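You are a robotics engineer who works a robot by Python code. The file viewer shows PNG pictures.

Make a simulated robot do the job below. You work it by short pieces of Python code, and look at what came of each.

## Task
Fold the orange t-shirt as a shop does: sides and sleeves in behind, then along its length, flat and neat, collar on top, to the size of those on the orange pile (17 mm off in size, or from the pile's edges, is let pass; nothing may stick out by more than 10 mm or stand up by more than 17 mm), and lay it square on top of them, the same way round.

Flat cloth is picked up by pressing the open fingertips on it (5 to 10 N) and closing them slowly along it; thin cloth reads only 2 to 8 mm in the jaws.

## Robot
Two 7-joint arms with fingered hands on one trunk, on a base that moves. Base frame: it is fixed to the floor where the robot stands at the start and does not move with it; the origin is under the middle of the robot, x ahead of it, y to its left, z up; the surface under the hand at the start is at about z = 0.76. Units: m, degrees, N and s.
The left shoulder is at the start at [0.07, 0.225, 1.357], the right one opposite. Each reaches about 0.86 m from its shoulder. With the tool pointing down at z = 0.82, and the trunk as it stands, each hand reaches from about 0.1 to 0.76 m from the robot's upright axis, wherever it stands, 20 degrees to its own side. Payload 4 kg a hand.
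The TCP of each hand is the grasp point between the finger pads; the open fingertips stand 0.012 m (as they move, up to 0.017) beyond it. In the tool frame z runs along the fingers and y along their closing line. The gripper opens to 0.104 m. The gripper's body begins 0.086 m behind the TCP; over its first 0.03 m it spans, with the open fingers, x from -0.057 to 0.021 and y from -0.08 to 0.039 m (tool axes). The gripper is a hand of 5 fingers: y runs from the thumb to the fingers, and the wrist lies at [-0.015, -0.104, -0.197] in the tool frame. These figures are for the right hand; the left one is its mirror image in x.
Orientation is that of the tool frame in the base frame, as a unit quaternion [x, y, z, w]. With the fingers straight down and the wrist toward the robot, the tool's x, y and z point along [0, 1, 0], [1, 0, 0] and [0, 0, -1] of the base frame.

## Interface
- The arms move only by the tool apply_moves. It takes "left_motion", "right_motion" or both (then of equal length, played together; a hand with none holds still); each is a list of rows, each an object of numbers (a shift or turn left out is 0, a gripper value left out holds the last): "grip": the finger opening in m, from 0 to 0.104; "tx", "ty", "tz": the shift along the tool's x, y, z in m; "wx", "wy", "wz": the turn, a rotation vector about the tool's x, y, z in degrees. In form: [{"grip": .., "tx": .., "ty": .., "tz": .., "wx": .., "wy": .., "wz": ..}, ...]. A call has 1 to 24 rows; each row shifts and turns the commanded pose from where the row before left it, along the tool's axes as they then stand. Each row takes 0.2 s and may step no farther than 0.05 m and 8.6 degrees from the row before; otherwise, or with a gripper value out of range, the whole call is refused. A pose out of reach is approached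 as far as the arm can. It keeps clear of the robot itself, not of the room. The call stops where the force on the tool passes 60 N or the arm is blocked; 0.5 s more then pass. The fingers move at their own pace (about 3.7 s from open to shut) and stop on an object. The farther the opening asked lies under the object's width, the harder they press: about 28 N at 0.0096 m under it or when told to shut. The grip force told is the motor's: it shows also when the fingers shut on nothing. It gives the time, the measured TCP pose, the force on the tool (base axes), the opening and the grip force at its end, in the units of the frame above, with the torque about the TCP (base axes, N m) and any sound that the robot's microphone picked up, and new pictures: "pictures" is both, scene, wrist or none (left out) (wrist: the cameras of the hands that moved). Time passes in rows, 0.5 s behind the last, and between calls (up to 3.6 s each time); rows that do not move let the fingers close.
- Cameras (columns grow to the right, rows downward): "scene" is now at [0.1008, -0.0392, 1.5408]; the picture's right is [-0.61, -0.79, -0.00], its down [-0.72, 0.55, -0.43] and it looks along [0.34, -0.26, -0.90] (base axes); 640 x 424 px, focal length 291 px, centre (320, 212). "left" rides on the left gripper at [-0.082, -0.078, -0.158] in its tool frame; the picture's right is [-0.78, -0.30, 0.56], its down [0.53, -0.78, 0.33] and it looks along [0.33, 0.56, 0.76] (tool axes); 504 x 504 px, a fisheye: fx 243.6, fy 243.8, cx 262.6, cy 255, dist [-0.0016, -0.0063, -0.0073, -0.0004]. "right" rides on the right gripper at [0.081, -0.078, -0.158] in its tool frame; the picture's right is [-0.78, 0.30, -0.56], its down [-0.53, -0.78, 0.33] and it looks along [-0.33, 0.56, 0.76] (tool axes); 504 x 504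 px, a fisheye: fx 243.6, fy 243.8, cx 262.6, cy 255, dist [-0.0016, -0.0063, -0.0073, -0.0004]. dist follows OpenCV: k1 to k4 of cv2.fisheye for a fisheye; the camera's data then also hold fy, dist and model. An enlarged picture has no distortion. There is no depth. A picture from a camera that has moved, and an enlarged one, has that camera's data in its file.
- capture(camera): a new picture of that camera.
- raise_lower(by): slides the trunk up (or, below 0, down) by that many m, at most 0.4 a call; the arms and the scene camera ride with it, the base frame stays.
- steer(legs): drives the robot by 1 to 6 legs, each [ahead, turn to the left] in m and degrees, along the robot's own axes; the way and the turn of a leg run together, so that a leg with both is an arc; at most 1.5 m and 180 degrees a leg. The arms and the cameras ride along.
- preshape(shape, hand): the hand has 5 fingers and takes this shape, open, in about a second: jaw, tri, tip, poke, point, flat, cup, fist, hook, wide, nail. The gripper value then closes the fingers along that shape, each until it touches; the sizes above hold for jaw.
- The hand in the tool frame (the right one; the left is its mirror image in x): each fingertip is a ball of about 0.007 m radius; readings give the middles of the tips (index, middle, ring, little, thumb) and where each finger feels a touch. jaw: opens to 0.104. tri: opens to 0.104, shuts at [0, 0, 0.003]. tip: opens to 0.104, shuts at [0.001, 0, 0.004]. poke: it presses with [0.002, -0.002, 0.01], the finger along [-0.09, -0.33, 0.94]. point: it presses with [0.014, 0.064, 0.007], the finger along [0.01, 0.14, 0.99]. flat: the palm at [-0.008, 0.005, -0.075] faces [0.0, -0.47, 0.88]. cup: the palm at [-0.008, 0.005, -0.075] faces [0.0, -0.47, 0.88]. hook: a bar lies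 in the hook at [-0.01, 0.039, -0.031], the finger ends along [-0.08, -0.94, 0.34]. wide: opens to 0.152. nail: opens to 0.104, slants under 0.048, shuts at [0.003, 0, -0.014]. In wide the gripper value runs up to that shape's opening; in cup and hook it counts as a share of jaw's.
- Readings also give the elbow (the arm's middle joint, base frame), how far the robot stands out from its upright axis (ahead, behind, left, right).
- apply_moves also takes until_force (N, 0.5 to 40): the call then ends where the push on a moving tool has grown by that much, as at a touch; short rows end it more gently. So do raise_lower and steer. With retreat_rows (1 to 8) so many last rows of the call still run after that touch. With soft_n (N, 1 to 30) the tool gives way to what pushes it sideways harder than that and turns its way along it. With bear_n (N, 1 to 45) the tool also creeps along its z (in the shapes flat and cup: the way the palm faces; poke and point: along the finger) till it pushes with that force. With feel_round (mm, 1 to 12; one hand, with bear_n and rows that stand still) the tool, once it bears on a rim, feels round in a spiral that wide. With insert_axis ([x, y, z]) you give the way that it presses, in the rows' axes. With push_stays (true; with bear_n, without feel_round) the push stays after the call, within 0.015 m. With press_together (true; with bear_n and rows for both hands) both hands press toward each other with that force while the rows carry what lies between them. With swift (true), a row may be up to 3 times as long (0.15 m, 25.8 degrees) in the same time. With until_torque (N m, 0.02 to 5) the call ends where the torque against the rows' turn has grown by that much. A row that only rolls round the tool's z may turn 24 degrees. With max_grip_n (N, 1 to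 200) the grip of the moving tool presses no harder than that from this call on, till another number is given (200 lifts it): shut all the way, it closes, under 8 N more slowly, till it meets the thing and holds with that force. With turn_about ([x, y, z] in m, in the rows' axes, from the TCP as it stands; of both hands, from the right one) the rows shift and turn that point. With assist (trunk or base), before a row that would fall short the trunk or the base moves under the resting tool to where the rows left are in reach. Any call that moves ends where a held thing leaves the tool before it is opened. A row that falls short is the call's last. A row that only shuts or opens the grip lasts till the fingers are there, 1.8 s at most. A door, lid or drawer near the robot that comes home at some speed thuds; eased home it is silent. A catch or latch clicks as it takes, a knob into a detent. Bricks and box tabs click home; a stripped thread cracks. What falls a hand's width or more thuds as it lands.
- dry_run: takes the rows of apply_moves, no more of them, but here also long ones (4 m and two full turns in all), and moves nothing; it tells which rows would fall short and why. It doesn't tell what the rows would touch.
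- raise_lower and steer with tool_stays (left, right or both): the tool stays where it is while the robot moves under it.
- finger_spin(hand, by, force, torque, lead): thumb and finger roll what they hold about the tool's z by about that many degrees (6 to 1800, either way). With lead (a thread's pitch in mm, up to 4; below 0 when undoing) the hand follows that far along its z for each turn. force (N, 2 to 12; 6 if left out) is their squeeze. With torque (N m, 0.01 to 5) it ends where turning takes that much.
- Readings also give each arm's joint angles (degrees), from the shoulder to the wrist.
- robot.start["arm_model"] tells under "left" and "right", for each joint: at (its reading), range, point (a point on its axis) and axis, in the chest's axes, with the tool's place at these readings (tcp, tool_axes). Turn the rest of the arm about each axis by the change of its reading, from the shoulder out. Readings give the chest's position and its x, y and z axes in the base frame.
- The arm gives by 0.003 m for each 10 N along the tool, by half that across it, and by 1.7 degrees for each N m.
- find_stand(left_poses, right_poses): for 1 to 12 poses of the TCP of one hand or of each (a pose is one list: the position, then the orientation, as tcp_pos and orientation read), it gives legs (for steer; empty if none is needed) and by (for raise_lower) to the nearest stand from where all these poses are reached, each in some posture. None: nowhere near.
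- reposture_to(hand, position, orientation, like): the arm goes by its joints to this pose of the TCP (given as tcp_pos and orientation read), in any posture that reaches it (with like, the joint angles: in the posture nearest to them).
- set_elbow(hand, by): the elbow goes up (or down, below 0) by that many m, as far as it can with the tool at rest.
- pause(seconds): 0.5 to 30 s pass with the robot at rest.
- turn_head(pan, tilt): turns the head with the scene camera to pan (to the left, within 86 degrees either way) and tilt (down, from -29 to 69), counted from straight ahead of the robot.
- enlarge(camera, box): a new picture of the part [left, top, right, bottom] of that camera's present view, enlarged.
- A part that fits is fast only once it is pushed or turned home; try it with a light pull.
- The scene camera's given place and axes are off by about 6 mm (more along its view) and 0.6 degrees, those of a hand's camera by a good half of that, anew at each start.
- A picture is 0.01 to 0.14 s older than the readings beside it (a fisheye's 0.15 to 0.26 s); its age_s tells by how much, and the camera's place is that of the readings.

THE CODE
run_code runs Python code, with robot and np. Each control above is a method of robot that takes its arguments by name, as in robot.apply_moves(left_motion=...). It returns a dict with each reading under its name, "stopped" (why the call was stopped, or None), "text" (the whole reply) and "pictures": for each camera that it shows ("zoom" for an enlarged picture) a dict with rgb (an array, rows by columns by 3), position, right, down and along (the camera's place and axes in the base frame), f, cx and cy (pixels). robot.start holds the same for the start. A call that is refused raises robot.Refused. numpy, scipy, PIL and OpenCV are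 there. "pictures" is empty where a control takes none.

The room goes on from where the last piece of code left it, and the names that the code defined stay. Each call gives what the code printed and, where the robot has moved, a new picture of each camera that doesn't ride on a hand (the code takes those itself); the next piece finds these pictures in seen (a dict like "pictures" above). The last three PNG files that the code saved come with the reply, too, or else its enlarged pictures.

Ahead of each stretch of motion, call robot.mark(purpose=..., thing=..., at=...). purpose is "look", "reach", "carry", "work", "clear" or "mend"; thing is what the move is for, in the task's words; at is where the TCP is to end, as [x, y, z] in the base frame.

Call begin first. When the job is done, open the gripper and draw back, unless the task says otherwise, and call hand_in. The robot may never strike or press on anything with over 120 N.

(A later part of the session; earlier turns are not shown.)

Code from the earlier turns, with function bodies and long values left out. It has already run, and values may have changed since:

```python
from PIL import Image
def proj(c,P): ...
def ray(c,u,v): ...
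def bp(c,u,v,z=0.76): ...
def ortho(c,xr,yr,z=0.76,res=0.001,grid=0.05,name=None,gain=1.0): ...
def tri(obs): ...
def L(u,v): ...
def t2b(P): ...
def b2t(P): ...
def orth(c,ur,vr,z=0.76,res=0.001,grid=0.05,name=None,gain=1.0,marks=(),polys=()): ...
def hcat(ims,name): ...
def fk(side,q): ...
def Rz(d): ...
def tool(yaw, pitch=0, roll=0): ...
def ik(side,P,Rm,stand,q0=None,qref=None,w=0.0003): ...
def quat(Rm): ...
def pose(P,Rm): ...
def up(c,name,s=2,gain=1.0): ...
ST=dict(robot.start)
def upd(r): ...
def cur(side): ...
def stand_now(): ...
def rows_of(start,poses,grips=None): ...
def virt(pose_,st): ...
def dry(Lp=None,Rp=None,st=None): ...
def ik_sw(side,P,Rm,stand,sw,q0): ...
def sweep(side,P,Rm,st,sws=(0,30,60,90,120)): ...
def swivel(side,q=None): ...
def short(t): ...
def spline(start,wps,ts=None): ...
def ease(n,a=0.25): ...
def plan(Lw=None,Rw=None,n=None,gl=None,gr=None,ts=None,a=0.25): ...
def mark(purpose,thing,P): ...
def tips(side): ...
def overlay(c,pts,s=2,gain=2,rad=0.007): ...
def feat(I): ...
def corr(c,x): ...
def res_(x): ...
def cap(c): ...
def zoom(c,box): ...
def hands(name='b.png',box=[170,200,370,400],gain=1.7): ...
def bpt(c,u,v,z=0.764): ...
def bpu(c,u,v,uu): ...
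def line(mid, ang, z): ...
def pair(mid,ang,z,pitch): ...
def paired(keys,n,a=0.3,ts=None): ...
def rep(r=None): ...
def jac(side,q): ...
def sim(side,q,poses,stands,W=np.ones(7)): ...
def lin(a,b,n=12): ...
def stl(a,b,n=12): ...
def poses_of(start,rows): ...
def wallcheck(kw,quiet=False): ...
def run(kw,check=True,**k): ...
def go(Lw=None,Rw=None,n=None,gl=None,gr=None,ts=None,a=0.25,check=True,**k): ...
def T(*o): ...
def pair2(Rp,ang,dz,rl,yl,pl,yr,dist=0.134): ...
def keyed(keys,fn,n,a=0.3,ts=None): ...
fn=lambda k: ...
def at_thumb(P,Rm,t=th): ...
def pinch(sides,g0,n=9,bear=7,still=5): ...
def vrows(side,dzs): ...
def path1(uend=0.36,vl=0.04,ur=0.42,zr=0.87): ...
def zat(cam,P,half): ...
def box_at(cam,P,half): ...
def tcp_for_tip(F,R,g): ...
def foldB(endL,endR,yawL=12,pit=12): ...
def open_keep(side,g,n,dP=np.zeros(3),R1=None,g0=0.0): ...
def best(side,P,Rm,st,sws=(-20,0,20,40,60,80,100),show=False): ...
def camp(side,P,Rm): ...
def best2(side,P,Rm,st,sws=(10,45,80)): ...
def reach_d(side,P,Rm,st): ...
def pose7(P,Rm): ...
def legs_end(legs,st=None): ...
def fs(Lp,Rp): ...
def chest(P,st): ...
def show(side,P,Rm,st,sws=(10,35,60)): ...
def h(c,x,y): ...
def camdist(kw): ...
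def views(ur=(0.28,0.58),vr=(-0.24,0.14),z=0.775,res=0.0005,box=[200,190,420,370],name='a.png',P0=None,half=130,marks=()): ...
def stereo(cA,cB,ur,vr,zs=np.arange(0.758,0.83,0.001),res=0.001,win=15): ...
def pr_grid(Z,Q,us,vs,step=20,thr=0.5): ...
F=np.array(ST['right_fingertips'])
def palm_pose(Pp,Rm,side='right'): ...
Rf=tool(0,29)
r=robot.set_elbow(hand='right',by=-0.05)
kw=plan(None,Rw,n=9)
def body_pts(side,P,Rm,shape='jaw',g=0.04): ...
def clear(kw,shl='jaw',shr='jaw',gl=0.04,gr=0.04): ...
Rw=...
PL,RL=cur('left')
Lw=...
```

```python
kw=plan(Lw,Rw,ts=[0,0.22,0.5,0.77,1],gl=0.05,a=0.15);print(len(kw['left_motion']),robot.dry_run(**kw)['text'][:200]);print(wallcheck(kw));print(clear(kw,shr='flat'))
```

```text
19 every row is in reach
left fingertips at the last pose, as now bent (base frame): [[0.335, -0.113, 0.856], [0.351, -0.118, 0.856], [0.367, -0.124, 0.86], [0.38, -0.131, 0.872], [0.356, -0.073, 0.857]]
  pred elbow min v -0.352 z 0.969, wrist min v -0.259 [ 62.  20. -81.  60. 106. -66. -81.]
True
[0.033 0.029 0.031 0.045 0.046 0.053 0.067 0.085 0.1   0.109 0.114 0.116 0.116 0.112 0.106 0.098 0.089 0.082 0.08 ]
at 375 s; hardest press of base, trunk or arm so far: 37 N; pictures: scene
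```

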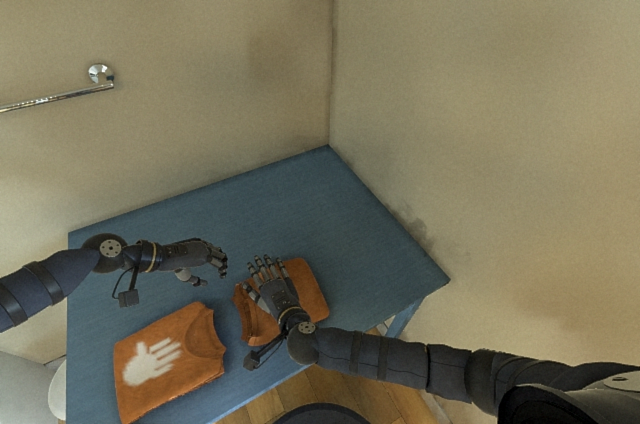

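```python
r=run(kw)
r=robot.preshape(shape='jaw',hand='right');rep(r)
zs_=zoom('scene',[225,240,345,345]);up(zs_,'b.png',2,1.3)
zl=zat('left',np.array([0.43,-0.05,0.78]),130);zr=zat('right',np.array([0.42,-0.06,0.78]),130)
J=Image.new('RGB',(1512,756));J.paste(up(zl,None,1.5,1.4),(0,0));J.paste(up(zr,None,1.5,1.6),(756,0));J.save('a.png')
for A_,B_ in((zs_,zr),(zs_,zl)):
    Z,Q,us,vs=stereo(A_,B_,(0.33,0.53),(-0.17,0.09));pr_grid(Z,Q,us,vs,step=14,thr=0.5)
Is=[orth(c,(0.30,0.56),(-0.2,0.12),z=0.775,res=0.0005,grid=0.02,gain=g) for c,g in((zs_,1.3),(zr,1.6))]
I=Image.new('RGB',(Is[0].width*2,Is[0].height));I.paste(Is[0],(0,0));I.paste(Is[1],(Is[0].width,0));I.save('c.png')
```

```text
pred elbow min v -0.352 z 0.969, wrist min v -0.259 [ 62.  20. -81.  60. 106. -66. -81.]
t 379.0 stopped: None stand [ -0.001   0.064 -18.335   1.277]
  l [0.3599 0.03   0.8599] yaw -90.0 tilt 0.3 w 0.0487 gf 0.1 F [0.7 2.5 1.1] elb [0.367 0.437 1.126] q [ 47.  51. -86. 122.  49. -43.   3.]
  r [ 0.4991 -0.155   0.85  ] yaw 89.6 tilt 0.5 w 0.0 gf 0.1 F [1.4 0.1 0.1] elb [ 0.226 -0.353  1.124] q [ 60.  21. -78.  61. 103. -66. -81.]
  !! hardest press of base, trunk or arm so far: 37 N
t 379.9 stopped: None stand [ -0.001   0.064 -18.343   1.277]
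  l [0.36   0.0302 0.86  ] yaw -90.0 tilt 0.3 w 0.0487 gf 0.0 F [0.7 2.5 1.1] elb [0.367 0.437 1.126] q [ 47.  52. -86. 122.  49. -43.   3.]
  r [ 0.4993 -0.1548  0.8498] yaw 90.1 tilt 0.4 w 0.1 gf 0.1 F [ 0.2  0.2 -0.3] elb [ 0.226 -0.352  1.124] q [ 60.  21. -78.  60. 103. -67. -81.]
  !! hardest press of base, trunk or arm so far: 37 N
   u\v  0.08  0.07  0.05  0.04  0.03  0.01 -0.00 -0.02 -0.03 -0.04 -0.06 -0.07 -0.09 -0.10 -0.11 -0.13 -0.14 -0.16 -0.17
 0.523     .     .     .     .     .    10     0     2     5    11    18     .     .     .     .    15    14     .    12
 0.509     .     .     .     .     .    12    22    17    24    40    25    29     .     .    37    17    14    10     .
 0.495     .     .    69     .     .     .     .     .    42    47    28     .     .     .    -1     .     8     8     9
 0.481     .     .     .     .    -1     .     .     .     .    22    30    31     .     .     .     .    50     9     9
 0.467     .     .     .     .     .     .     .     .     .    21    23     .     .     .     .     .     7     7     7
 0.453     .     .     .     .    61     .     .     .     .     .     .     .     .     .     .     .     7     7     7
 0.439     .     .     .     .     .     .     .     .     .     .     .     .     .     .     .     .     7     7     8
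 0.425     .     .     .     .     .     .     .    54    68    68     .     .     .     .     .     .     7     7     9
 0.411    48     .     .    12     .     .     .     .     .     .     .     .     .     .     .     .     6     6     8
 0.397     .     .     .    -1     .     .     .     .     .    69     .     .     .     .     .     .     6     6     0
 0.383     .    43    -2    19    15     .     .     .     .     .     .     .     .     .     .     .     6     6     3
 0.369     .     .     .     .     .     .     .     .     .     .     .     .     .     .     .     .     7     7    -2
 0.355     .     .    22     .     .     .     .     .     .     .     .     .     .     .     .     .     7     7     4
 0.341     .     .    50    20     .     .    22    21    20    19     .     .     .     .     .     .     7     8    21
   u\v  0.08  0.07  0.05  0.04  0.03  0.01 -0.00 -0.02 -0.03 -0.04 -0.06 -0.07 -0.09 -0.10 -0.11 -0.13 -0.14 -0.16 -0.17
 0.523    17    13     .     .     .     .     .     .     .     .     .     .     .     .    43     .     .     .    69
 0.509     .    41     .     .     .     .     .     .    16     .     .     .     .     .     .     .    17    16     .
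 0.495     .     .     .     .     .     .     .     .    59    32     .     .     .     .     .     .    17     .    31
 0.481     .     .     .     .     .     .     .     .     .     .    41     .     .     .     .     .     .     .     .
 0.467     .     .     .     .     .     .     .     .     .     .    44    33     .     .     .     .     .     .     .
 0.453     .     .     .     .     .     .     .     .     .     .     .     .     .     5     .     .     .     .    17
 0.439     .     .     .    -2     .     .     .     .     .     .     .     .     .     .     .     .     .     .     .
 0.425     .     .     .     .     .     .     .     .     .     .     .     .     .     .     .     .     .     .     .
 0.411     .     .     .     .    55     .     .     .     .     .     .     .     .     .     .     .     .     .     .
 0.397     .     .     .     .     .    21     .     .     .     .     .     .     .     .     .     .     .    15     .
 0.383     .     .     .     .    10    20     .     .     .     .     .     .     .     .     .     .    15    15     .
 0.369     .     .    22    22    17    16     .     .     .     .     .     .     .     .     .     .    16    16    40
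 0.355     .     .     1     5    25    16    -2    -2    -2     .     .    23     .     .     .     .    16    16     .
 0.341     .    23    10    16     .    40    10    -2    -2    -2    -2     2     0     3     4     0    17    17     .
at 380 s; hardest press of base, trunk or arm so far: 37 N; pictures: scene, b.png, a.png, c.png
```

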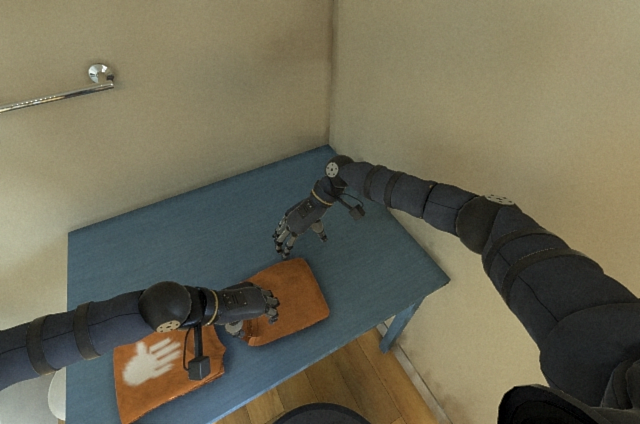

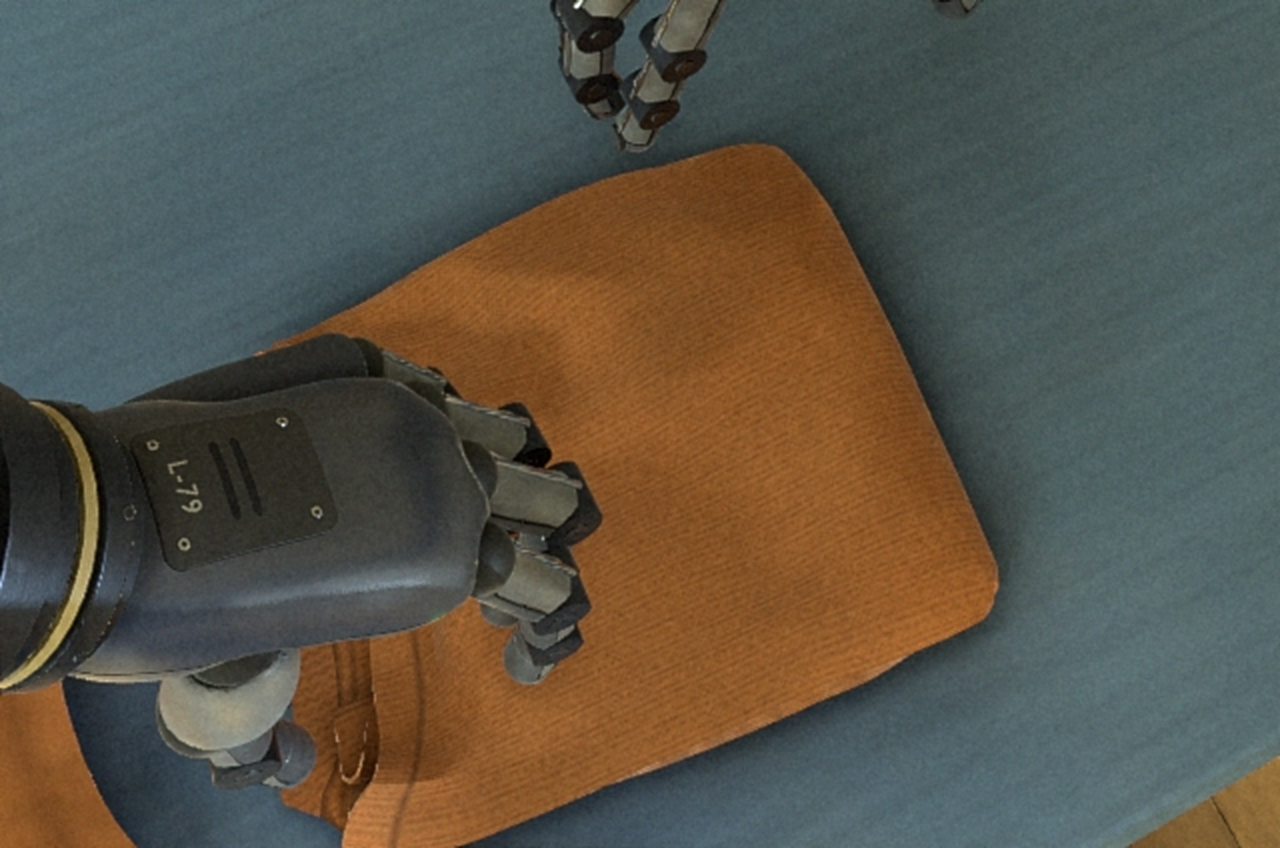

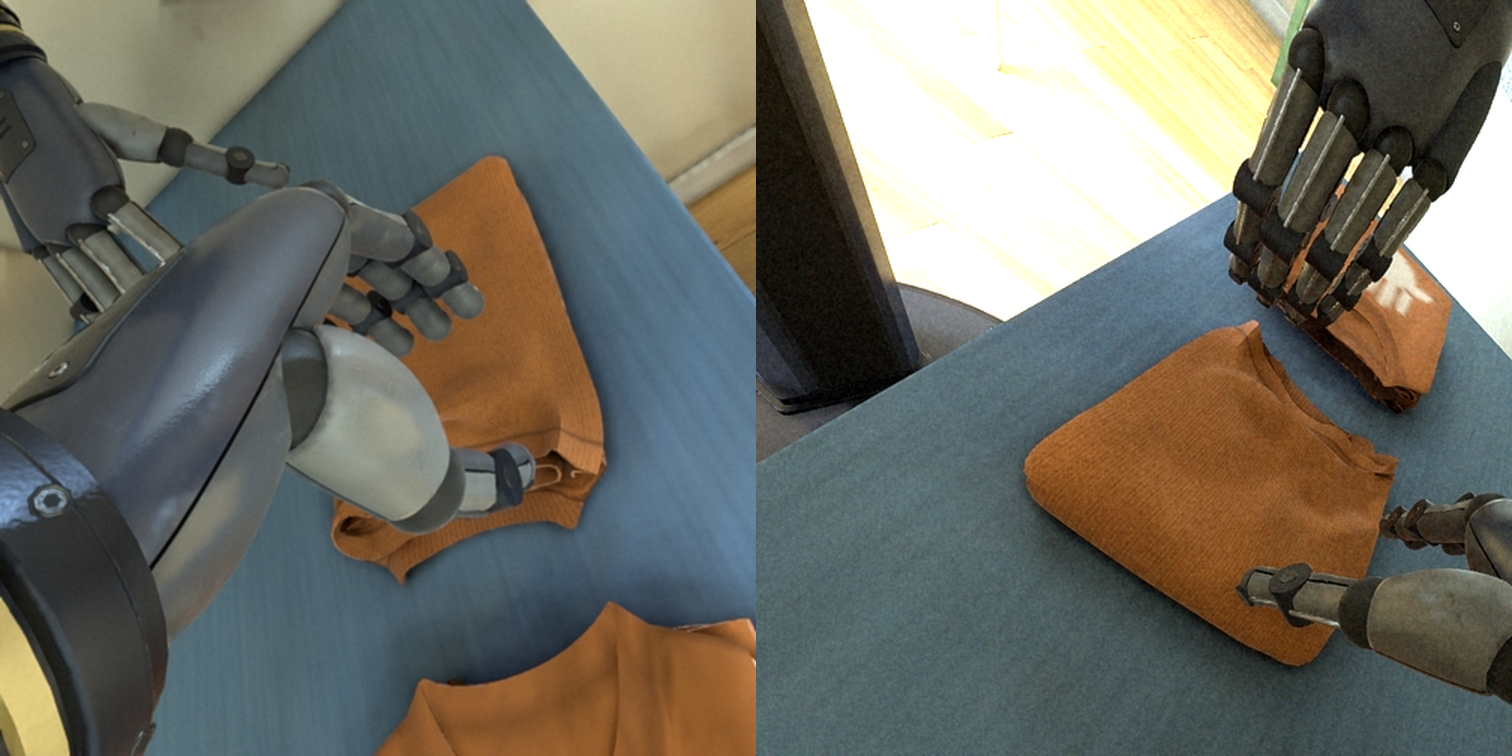

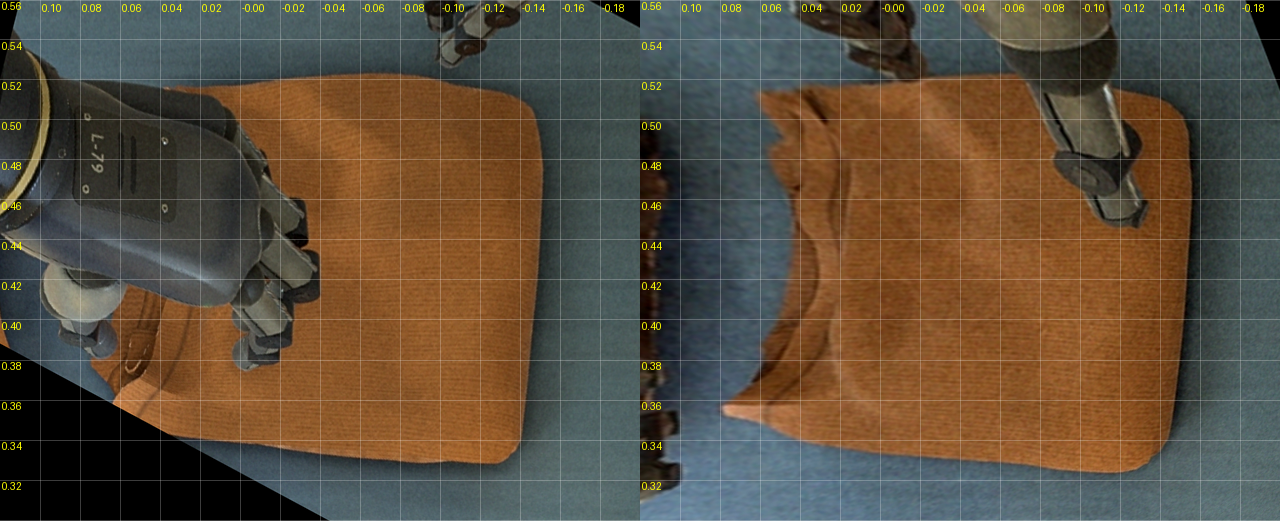

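```python
RLp=tool(-93,-4);RRp=tool(87,4)
PLp=np.array([0.352,-0.136,0.779]);PRp=np.array([0.489,-0.144,0.779])
Lw=[(np.array([0.354,-0.10,0.84]),tool(-92,-3)),(PLp+[0,0,0.03],RLp),(PLp,RLp)]
Rw=[(np.array([0.493,-0.148,0.832]),tool(88,2)),(PRp+[0,0,0.03],RRp),(PRp,RRp)]
kw=plan(Lw,Rw,n=14,ts=[0,0.5,0.78,1],gl=0.036,gr=0.036);print(robot.dry_run(**kw)['text'][:500]);print(wallcheck(kw));print(clear(kw))
```

```text
every row is in reach
left fingertips at the last pose, as now bent (base frame): [[0.266, -0.274, 0.773], [0.282, -0.281, 0.773], [0.297, -0.288, 0.777], [0.309, -0.296, 0.788], [0.297, -0.217, 0.778]]
right fingertips at the last pose, as now bent (base frame): [[0.428, -0.245, 0.781], [0.445, -0.248, 0.779], [0.46, -0.255, 0.784], [0.475, -0.265, 0.805], [0.383, -0.349, 0.772]]
  pred elbow min v -0.352 z 1.087, wrist min v -0.262 [ 53.  17. -77.  50. 106. -62. -90.]
True
[0.106 0.097 0.086 0.076 0.073 0.071 0.066 0.064 0.056 0.052 0.053 0.053 0.052 0.052]
at 380 s; hardest press of base, trunk or arm so far: 37 N; pictures: scene
```

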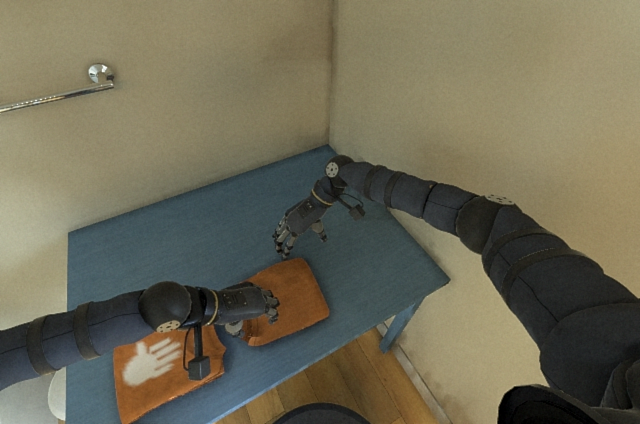

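```python
mark('reach','folded end of the orange t-shirt',PRp)
Lw=[(np.array([0.354,-0.10,0.84]),tool(-92,-3)),(PLp+[0,0,0.025],RLp)]
Rw=[(np.array([0.493,-0.148,0.832]),tool(88,2)),(PRp+[0,0,0.025],RRp)]
r=go(Lw,Rw,n=12,ts=[0,0.6,1],gl=0.036,gr=0.036)
zl=zat('left',np.array([0.42,-0.09,0.78]),130);zr=zat('right',np.array([0.42,-0.08,0.78]),130)
J=Image.new('RGB',(1512,756));J.paste(up(zl,None,1.5,1.4),(0,0));J.paste(up(zr,None,1.5,1.5),(756,0));J.save('a.png')
mk=[t[:2] for t in tips('left')+tips('right')]
Is=[orth(c,(0.30,0.56),(-0.2,0.12),z=0.772,res=0.0005,grid=0.02,gain=g,marks=mk) for c,g in((zl,1.3),(zr,1.6))]
I=Image.new('RGB',(Is[0].width*2,Is[0].height));I.paste(Is[0],(0,0));I.paste(Is[1],(Is[0].width,0));I.save('c.png')
zs_=zoom('scene',[100,240,345,424]);orth(zs_,(0.30,0.56),(-0.2,0.36),z=0.775,res=0.0005,grid=0.02,gain=1.3,marks=mk,name='b.png')
```

```text
pred elbow min v -0.352 z 1.097, wrist min v -0.262 [ 55.  19. -77.  56. 105. -62. -86.]
t 382.7 stopped: None stand [ -0.      0.064 -18.338   1.277]
  l [ 0.3517 -0.136   0.8038] yaw -92.8 tilt 3.9 w 0.0356 gf 0.3 F [0.3 1.9 1.1] elb [0.39  0.259 1.064] q [ 48.  18. -88.  94.  47. -49.   4.]
  r [ 0.4894 -0.144   0.8048] yaw 87.0 tilt 4.2 w 0.0367 gf 0.1 F [-0.5 -0.4  0.7] elb [ 0.215 -0.339  1.096] q [ 54.  19. -76.  56. 104. -63. -86.]
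  !! hardest press of base, trunk or arm so far: 37 N
at 383 s; hardest press of base, trunk or arm so far: 37 N; pictures: scene, a.png, c.png, b.png
```

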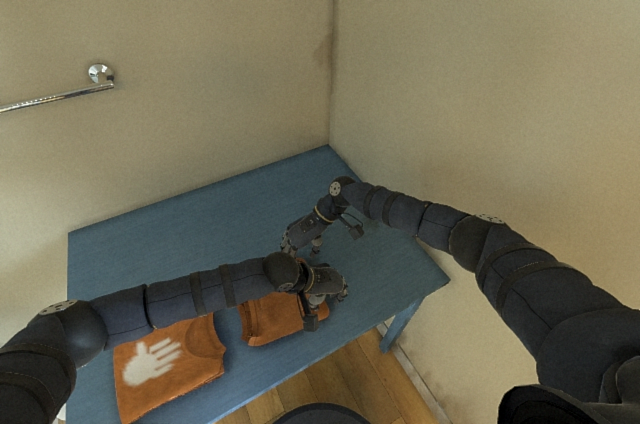

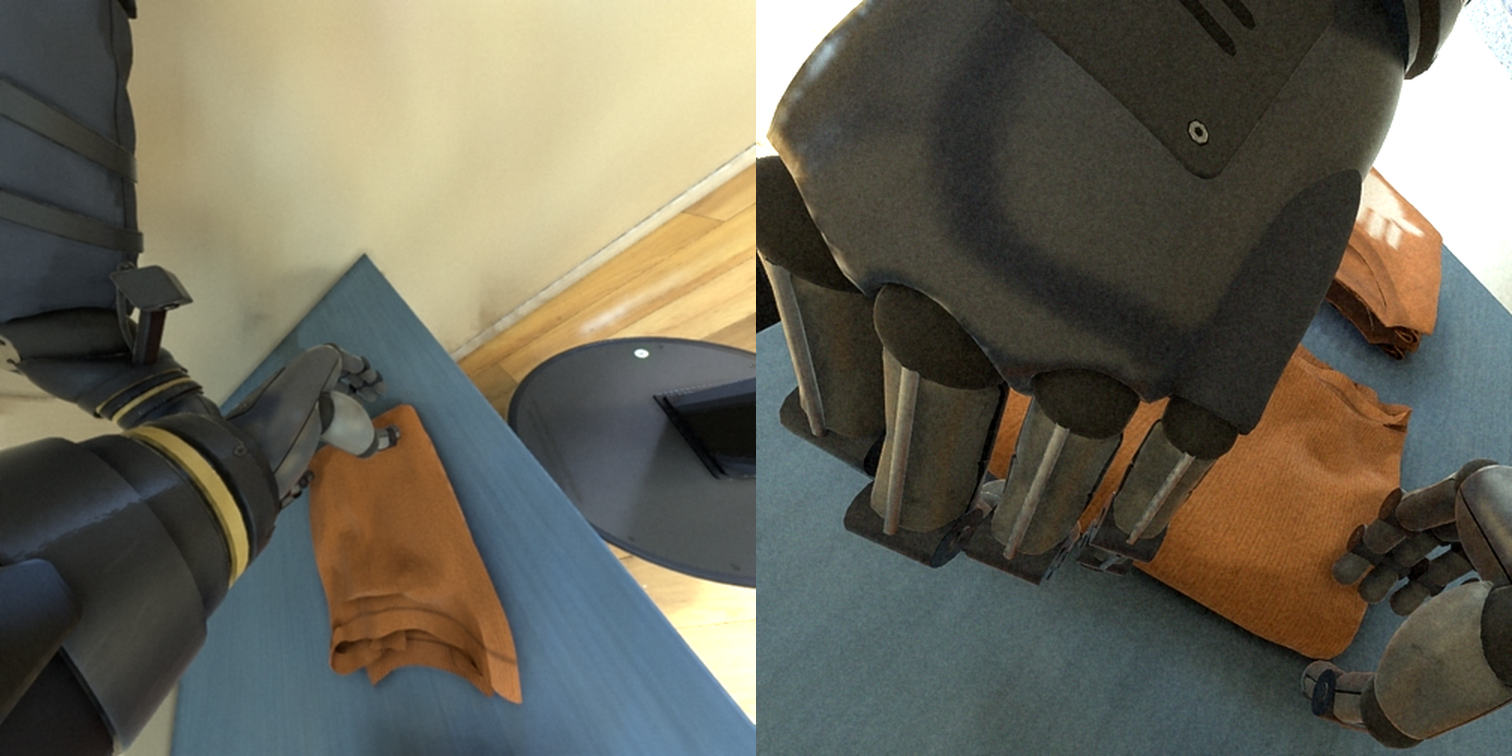

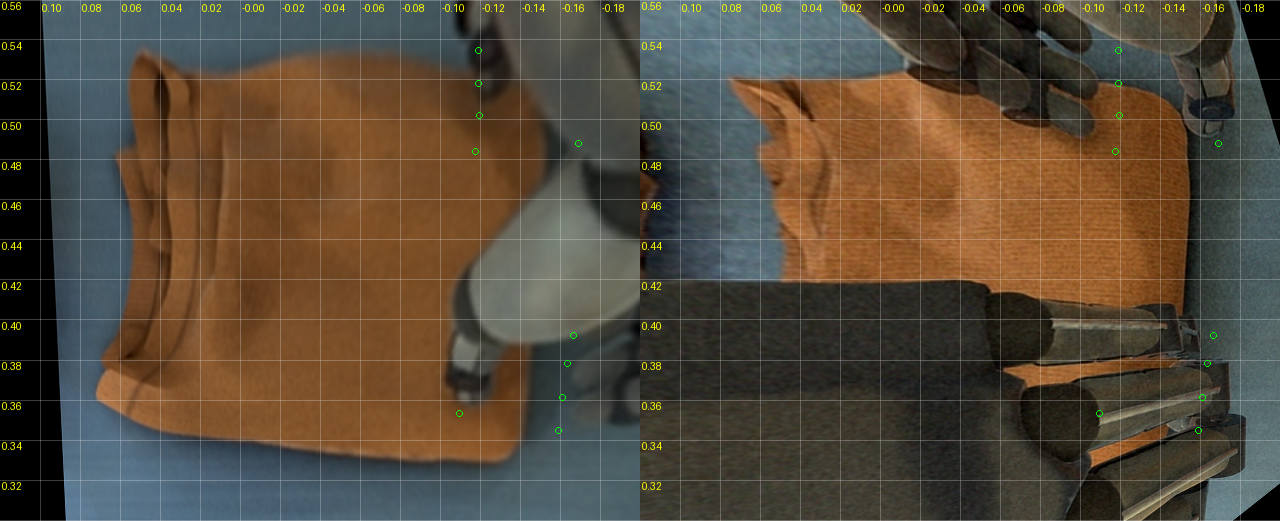

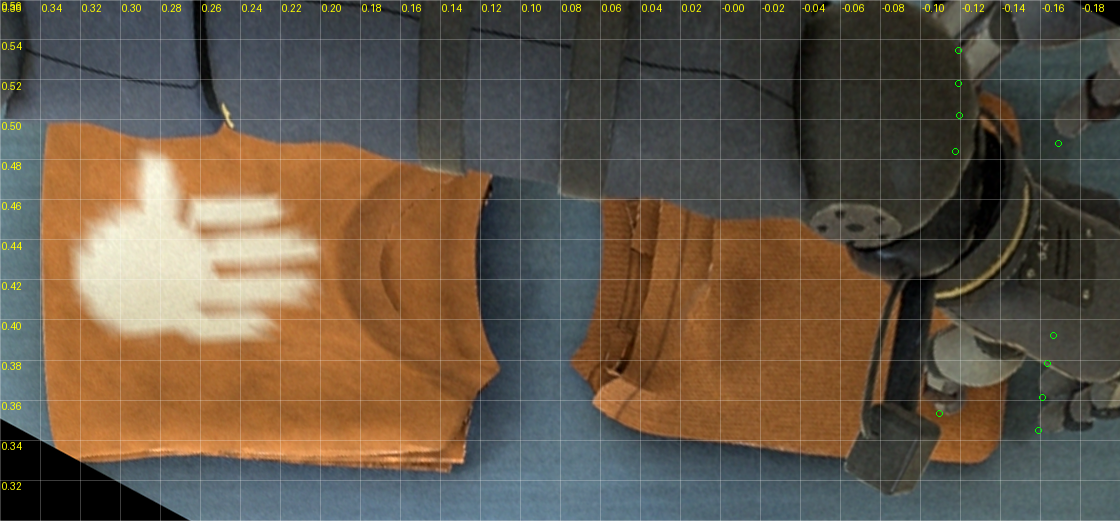

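```python
r=go([(PLp+[0,0,-0.002],RLp)],[(PRp+[0,0,-0.002],RRp)],n=4,gl=0.036,gr=0.036)
r=pinch(['left','right'],0.036,n=8,bear=7,still=5)
J=Image.new('RGB',(1512,756));J.paste(up(zat('left',cur('left')[0],70),None,1.5,1.4),(0,0));J.paste(up(zat('right',cur('right')[0],70),None,1.5,1.6),(756,0));J.save('a.png')
J=Image.new('RGB',(1512,756));J.paste(up(cap('left'),None,1.5,1.2),(0,0));J.paste(up(cap('right'),None,1.5,1.3),(756,0));J.save('b.png')
```

```text
pred elbow min v -0.336 z 1.085, wrist min v -0.263 [ 53.  16. -76.  50. 105. -62. -90.]
t 383.9 stopped: None stand [ -0.002   0.064 -18.343   1.276]
  l [ 0.351  -0.1357  0.7775] yaw -93.4 tilt 4.3 w 0.0358 gf 0.0 F [0.5 2.4 2.1] elb [0.382 0.254 1.055] q [ 47.  17. -89.  89.  47. -46.   2.]
  r [ 0.488  -0.1438  0.7789] yaw 87.1 tilt 4.0 w 0.0353 gf 0.1 F [-1.1 -0.6  5. ] elb [ 0.218 -0.327  1.088] q [ 53.  17. -77.  50. 106. -62. -90.]
  !! hardest press of base, trunk or arm so far: 37 N
t 388.4 stopped: None stand [ -0.003   0.064 -18.351   1.276]
  l [ 0.3506 -0.1361  0.7756] yaw -93.3 tilt 4.1 w 0.0045 gf 28.4 F [0.8 2.1 6.6] elb [0.381 0.254 1.054] q [ 46.  17. -89.  89.  47. -46.   2.]
  r [ 0.4877 -0.1437  0.7779] yaw 87.1 tilt 4.1 w 0.0056 gf 27.8 F [-2.3 -1.2  7.2] elb [ 0.218 -0.326  1.087] q [ 53.  17. -77.  50. 106. -62. -90.]
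  !! hardest press of base, trunk or arm so far: 37 N
   left [[-0.0037, 0.0088, 0.0039], [0.0112, 0.0101, 0.0044], [0.0275, 0.0061, 0.0004], [0.0427, 0.006, -0.0122], [0.0011, -0.0066, 0.0009]]
   right [[0.0026, 0.013, 0.004], [-0.0113, 0.0082, 0.0013], [-0.0265, 0.0073, -0.0002], [-0.0428, 0.0081, -0.0125], [-0.0009, 0.0011, -0.0013]]
at 389 s; hardest press of base, trunk or arm so far: 37 N; pictures: scene, a.png, b.png
```

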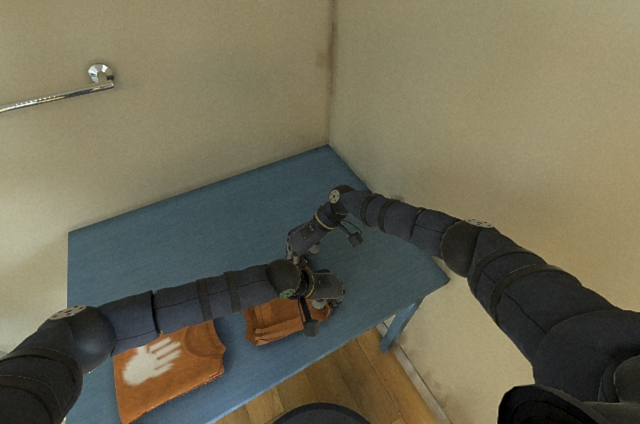

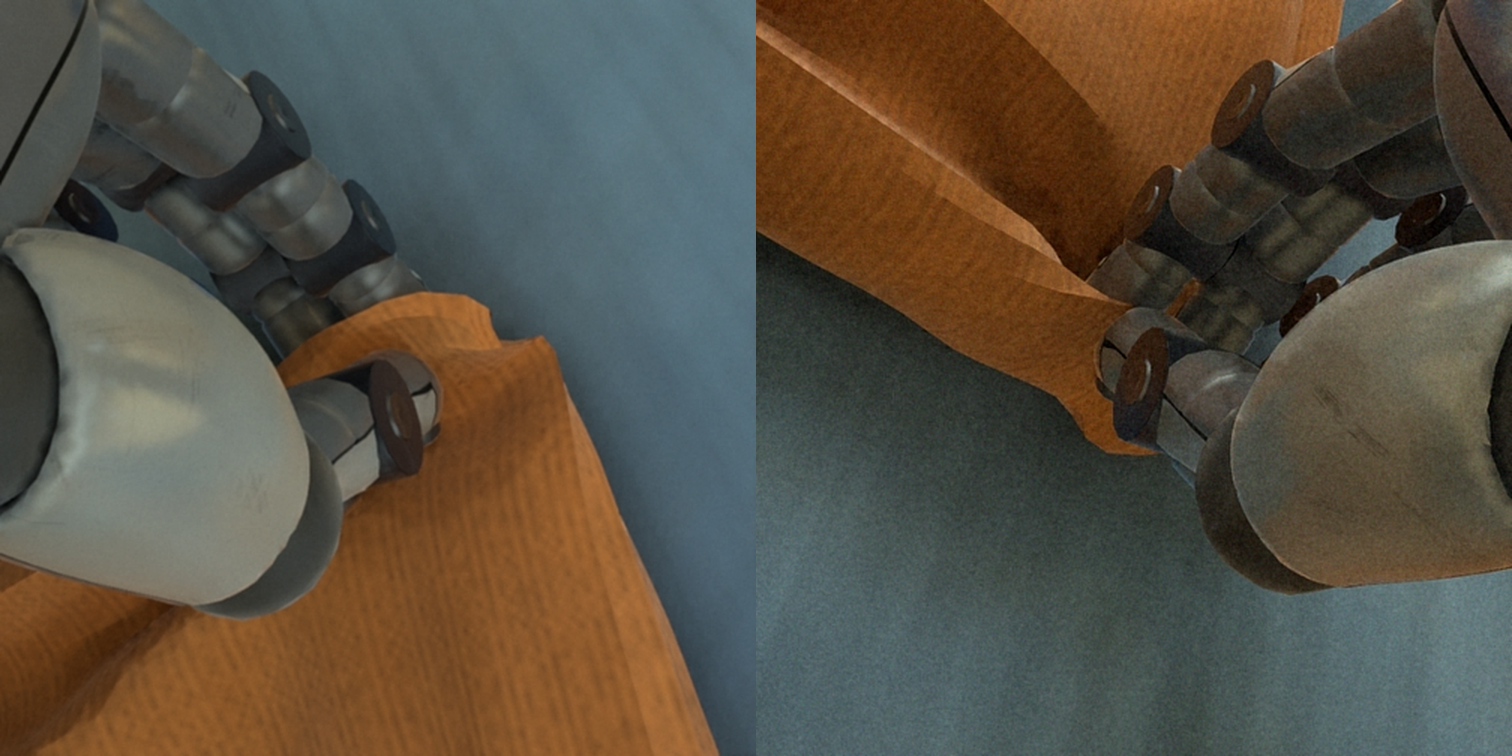

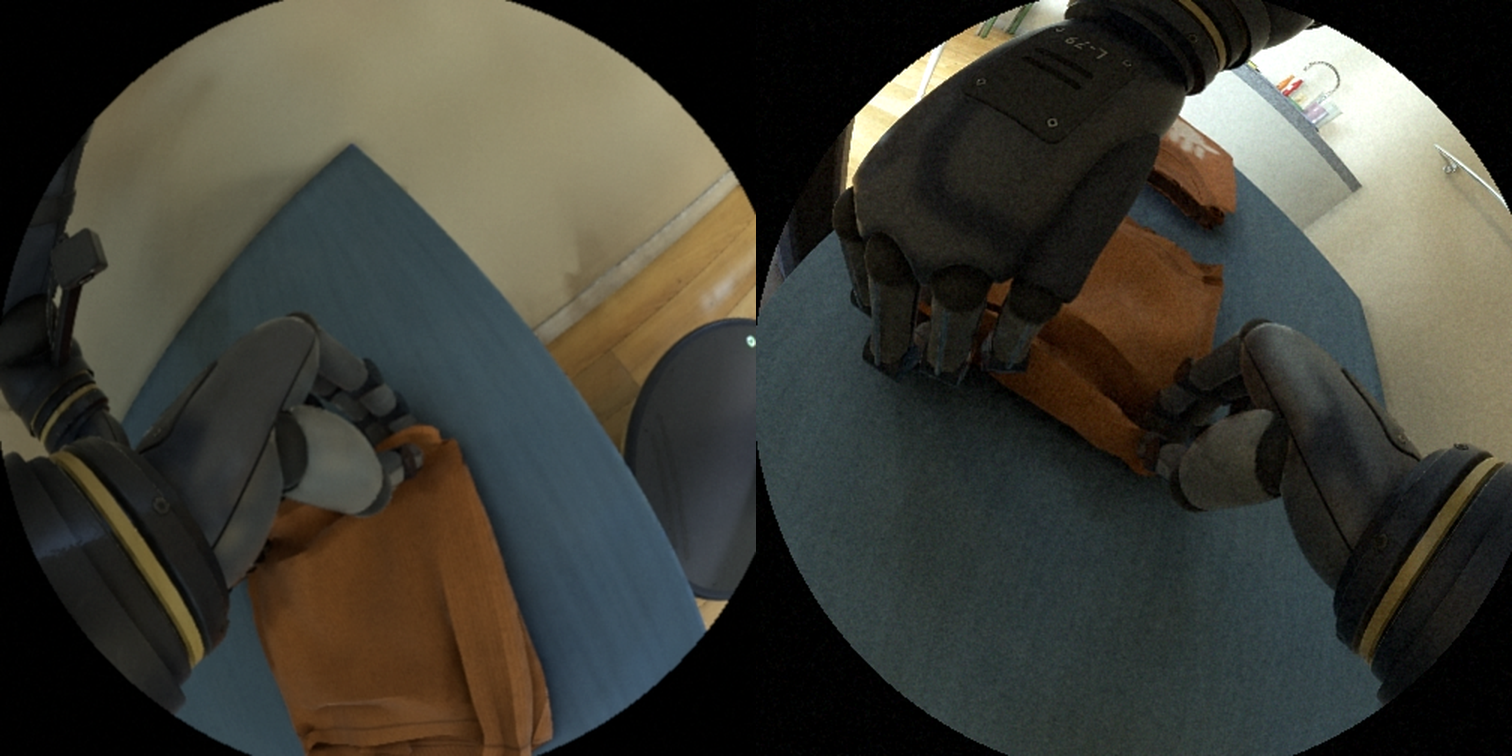

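```python
def pair(uc,v,z,half=0.0688,skew=0.0):
    s=np.radians(skew);d=np.array([np.cos(s),np.sin(s),0])*half
    return np.array([uc,v,z])-d,np.array([uc,v,z])+d
print(np.linalg.norm(cur('left')[0]-cur('right')[0])/2)
W=[(0.419,-0.132,0.83,-3,6,-6),(0.42,-0.095,0.905,-2,4,-4),(0.42,-0.03,0.968,-1,2,-2),(0.42,0.035,1.005,0,0,0)]
Lw=[];Rw=[]
for uc,v,z,sk,_,__ in W:
    a,b=pair(uc,v,z,skew=sk);Lw.append((a,tool(-90+sk,-6)));Rw.append((b,tool(90+sk,6)))
kw=plan(Lw,Rw,n=18,gl=0.0,gr=0.0);print(robot.dry_run(**kw)['text'][:300]);print(wallcheck(kw));print(clear(kw,gl=0,gr=0))
q,el=sim('left',ST['left_joint angles'],poses_of(cur('left'),kw['left_motion']),[stand_now()]*18);print(np.round(q),np.round(el[-1],2))
```

```text
0.0686962335212055
every row is in reach
left fingertips at the last pose, as now bent (base frame): [[0.333, -0.091, 0.996], [0.349, -0.098, 0.996], [0.368, -0.099, 1.001], [0.382, -0.106, 1.014], [0.344, -0.079, 1.002]]
right fingertips at the last pose, as now bent (base frame): [[0.476, -0.121, 0.997], [0.487, -0.
  pred elbow min v -0.360 z 1.088, wrist min v -0.264 [ 72.  10. -79.  77. 102. -63. -50.]
True
[0.053 0.053 0.053 0.053 0.053 0.053 0.052 0.052 0.052 0.052 0.052 0.052 0.052 0.052 0.052 0.052 0.052 0.052]
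[ 62.  51. -74. 136.  68. -67.  11.] [0.4  0.42 1.18]
at 393 s; hardest press of base, trunk or arm so far: 37 N; pictures: scene
```

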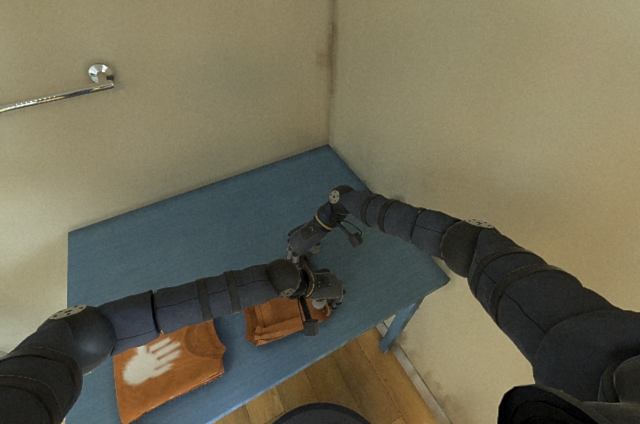

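```python
mark('carry','folded orange t-shirt, turned over onto the pile',np.array([0.49,0.31,0.83]))
def way(W):
    Lw=[];Rw=[]
    for uc,v,z,sk,pl_,pr_ in W:
        a,b=pair(uc,v,z,skew=sk);Lw.append((a,tool(-90+sk,pl_)));Rw.append((b,tool(90+sk,pr_)))
    return Lw,Rw
r=go(*way([(0.419,-0.134,0.825,-3,-6,6),(0.42,-0.112,0.88,-2.5,-6,6)]),n=8,gl=0.0,gr=0.0)
J=Image.new('RGB',(1512,756));J.paste(up(cap('left'),None,1.5,1.2),(0,0));J.paste(up(cap('right'),None,1.5,1.3),(756,0));J.save('b.png')
up(zoom('scene',[205,220,385,370]),'a.png',2,1.3)
```

```text
pred elbow min v -0.360 z 1.089, wrist min v -0.264 [ 60.  22. -77.  68. 106. -64. -74.]
t 395.0 stopped: None stand [ -0.      0.064 -18.343   1.276]
  l [ 0.3522 -0.1082  0.8773] yaw -92.4 tilt 6.0 w 0.0014 gf 27.7 F [0.2 0.9 0.5] elb [0.409 0.282 1.092] q [ 53.  23. -84. 107.  50. -60.   9.]
  r [ 0.4896 -0.1151  0.8755] yaw 87.2 tilt 5.4 w 0.0028 gf 27.3 F [-1.1 -0.1 -1.7] elb [ 0.219 -0.359  1.122] q [ 60.  22. -77.  68. 105. -64. -74.]
  !! hardest press of base, trunk or arm so far: 37 N
at 396 s; hardest press of base, trunk or arm so far: 37 N; pictures: scene, b.png, a.png
```

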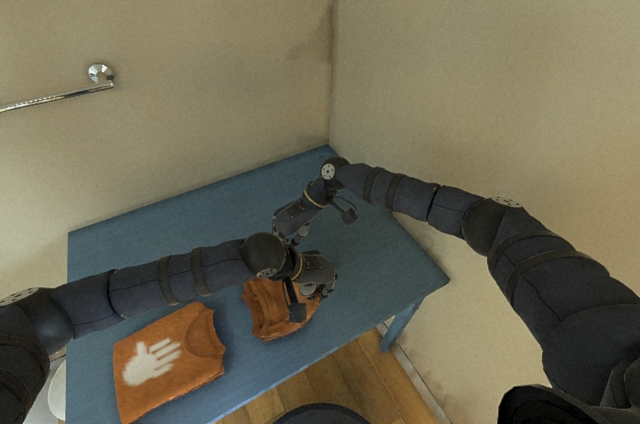

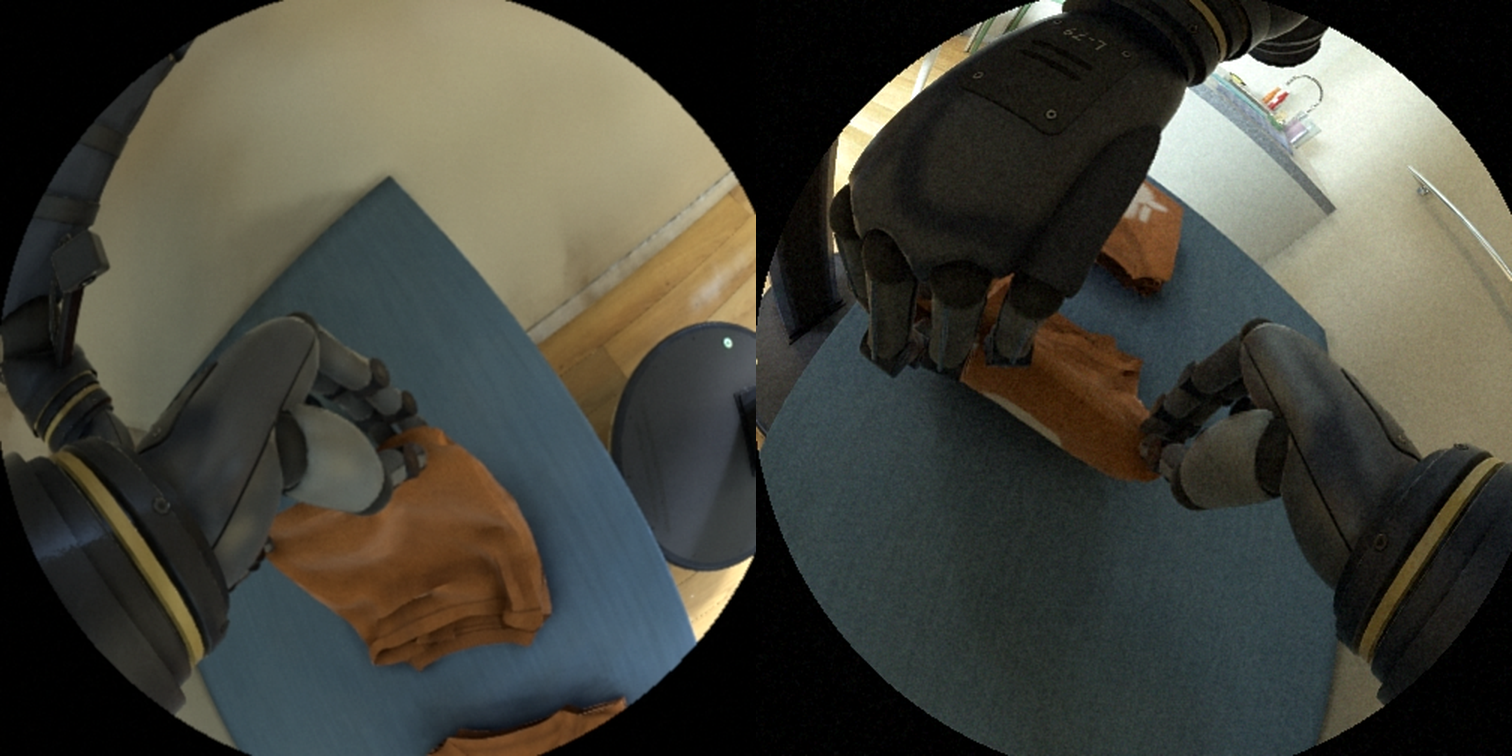

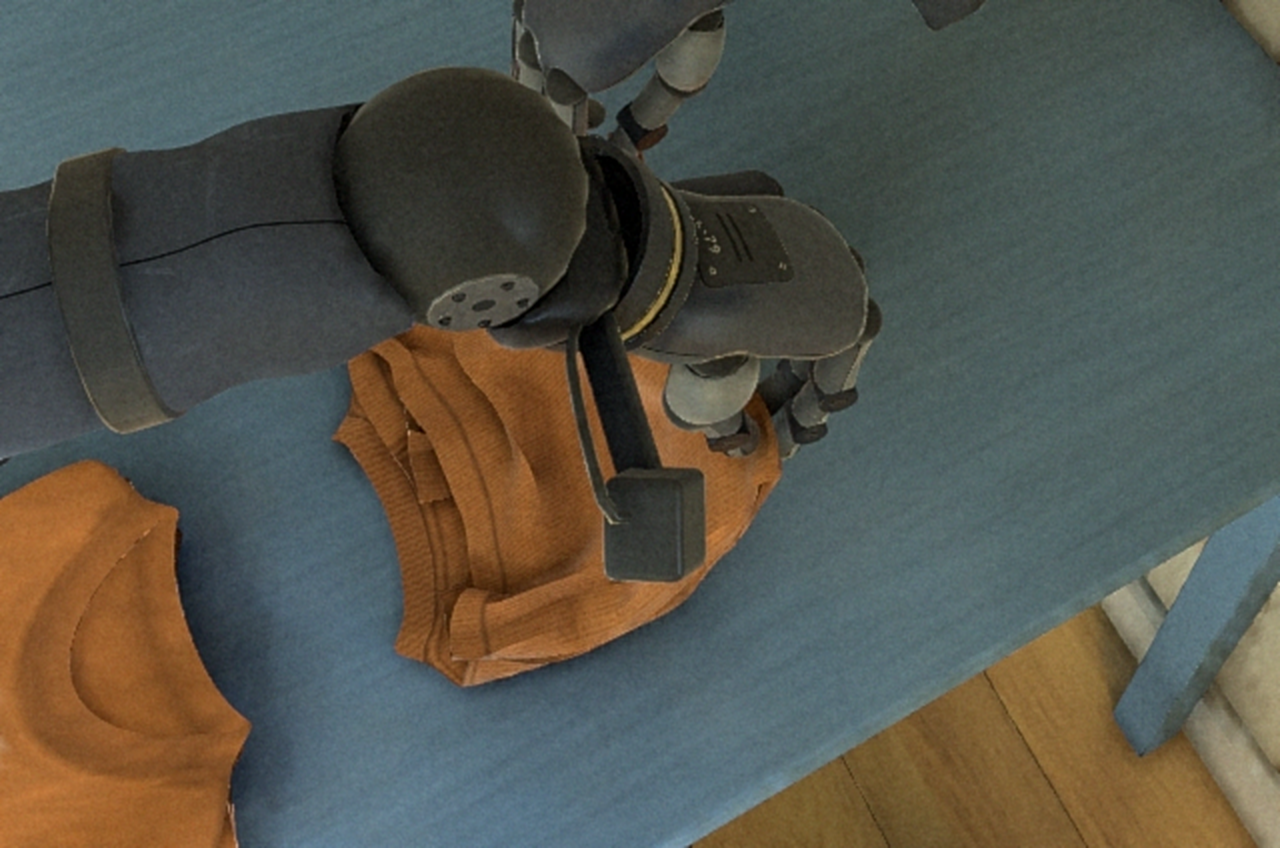

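```python
r=go(*way([(0.42,-0.07,0.94,-1.5,-5,5),(0.42,-0.015,0.985,-0.5,-4,4),(0.42,0.03,1.008,0,-3,3)]),n=12,gl=0.0,gr=0.0)
J=Image.new('RGB',(1512,756));J.paste(up(cap('left'),None,1.5,1.2),(0,0));J.paste(up(cap('right'),None,1.5,1.3),(756,0));J.save('b.png')
up(cap('scene'),'a.png',2,1.2)
print(swivel('left'),swivel('right'))
```

```text
pred elbow min v -0.361 z 1.123, wrist min v -0.236 [ 73.   9. -79.  78. 100. -65. -47.]
t 402.1 stopped: None stand [ -0.      0.064 -18.343   1.276]
  l [0.351  0.0303 1.0076] yaw -90.0 tilt 3.2 w 0.0014 gf 28.7 F [ 1.7 -0.   0.4] elb [0.397 0.43  1.174] q [ 60.  52. -73. 137.  67. -65.  10.]
  r [0.4877 0.0311 1.0081] yaw 90.0 tilt 3.2 w 0.0028 gf 28.0 F [-1.1 -1.5 -0.3] elb [ 0.284 -0.305  1.184] q [ 73.  10. -80.  79. 100. -64. -47.]
  !! hardest press of base, trunk or arm so far: 37 N
76.76897018204284 73.8181161419077
at 403 s; hardest press of base, trunk or arm so far: 37 N; pictures: scene, b.png, a.png
```

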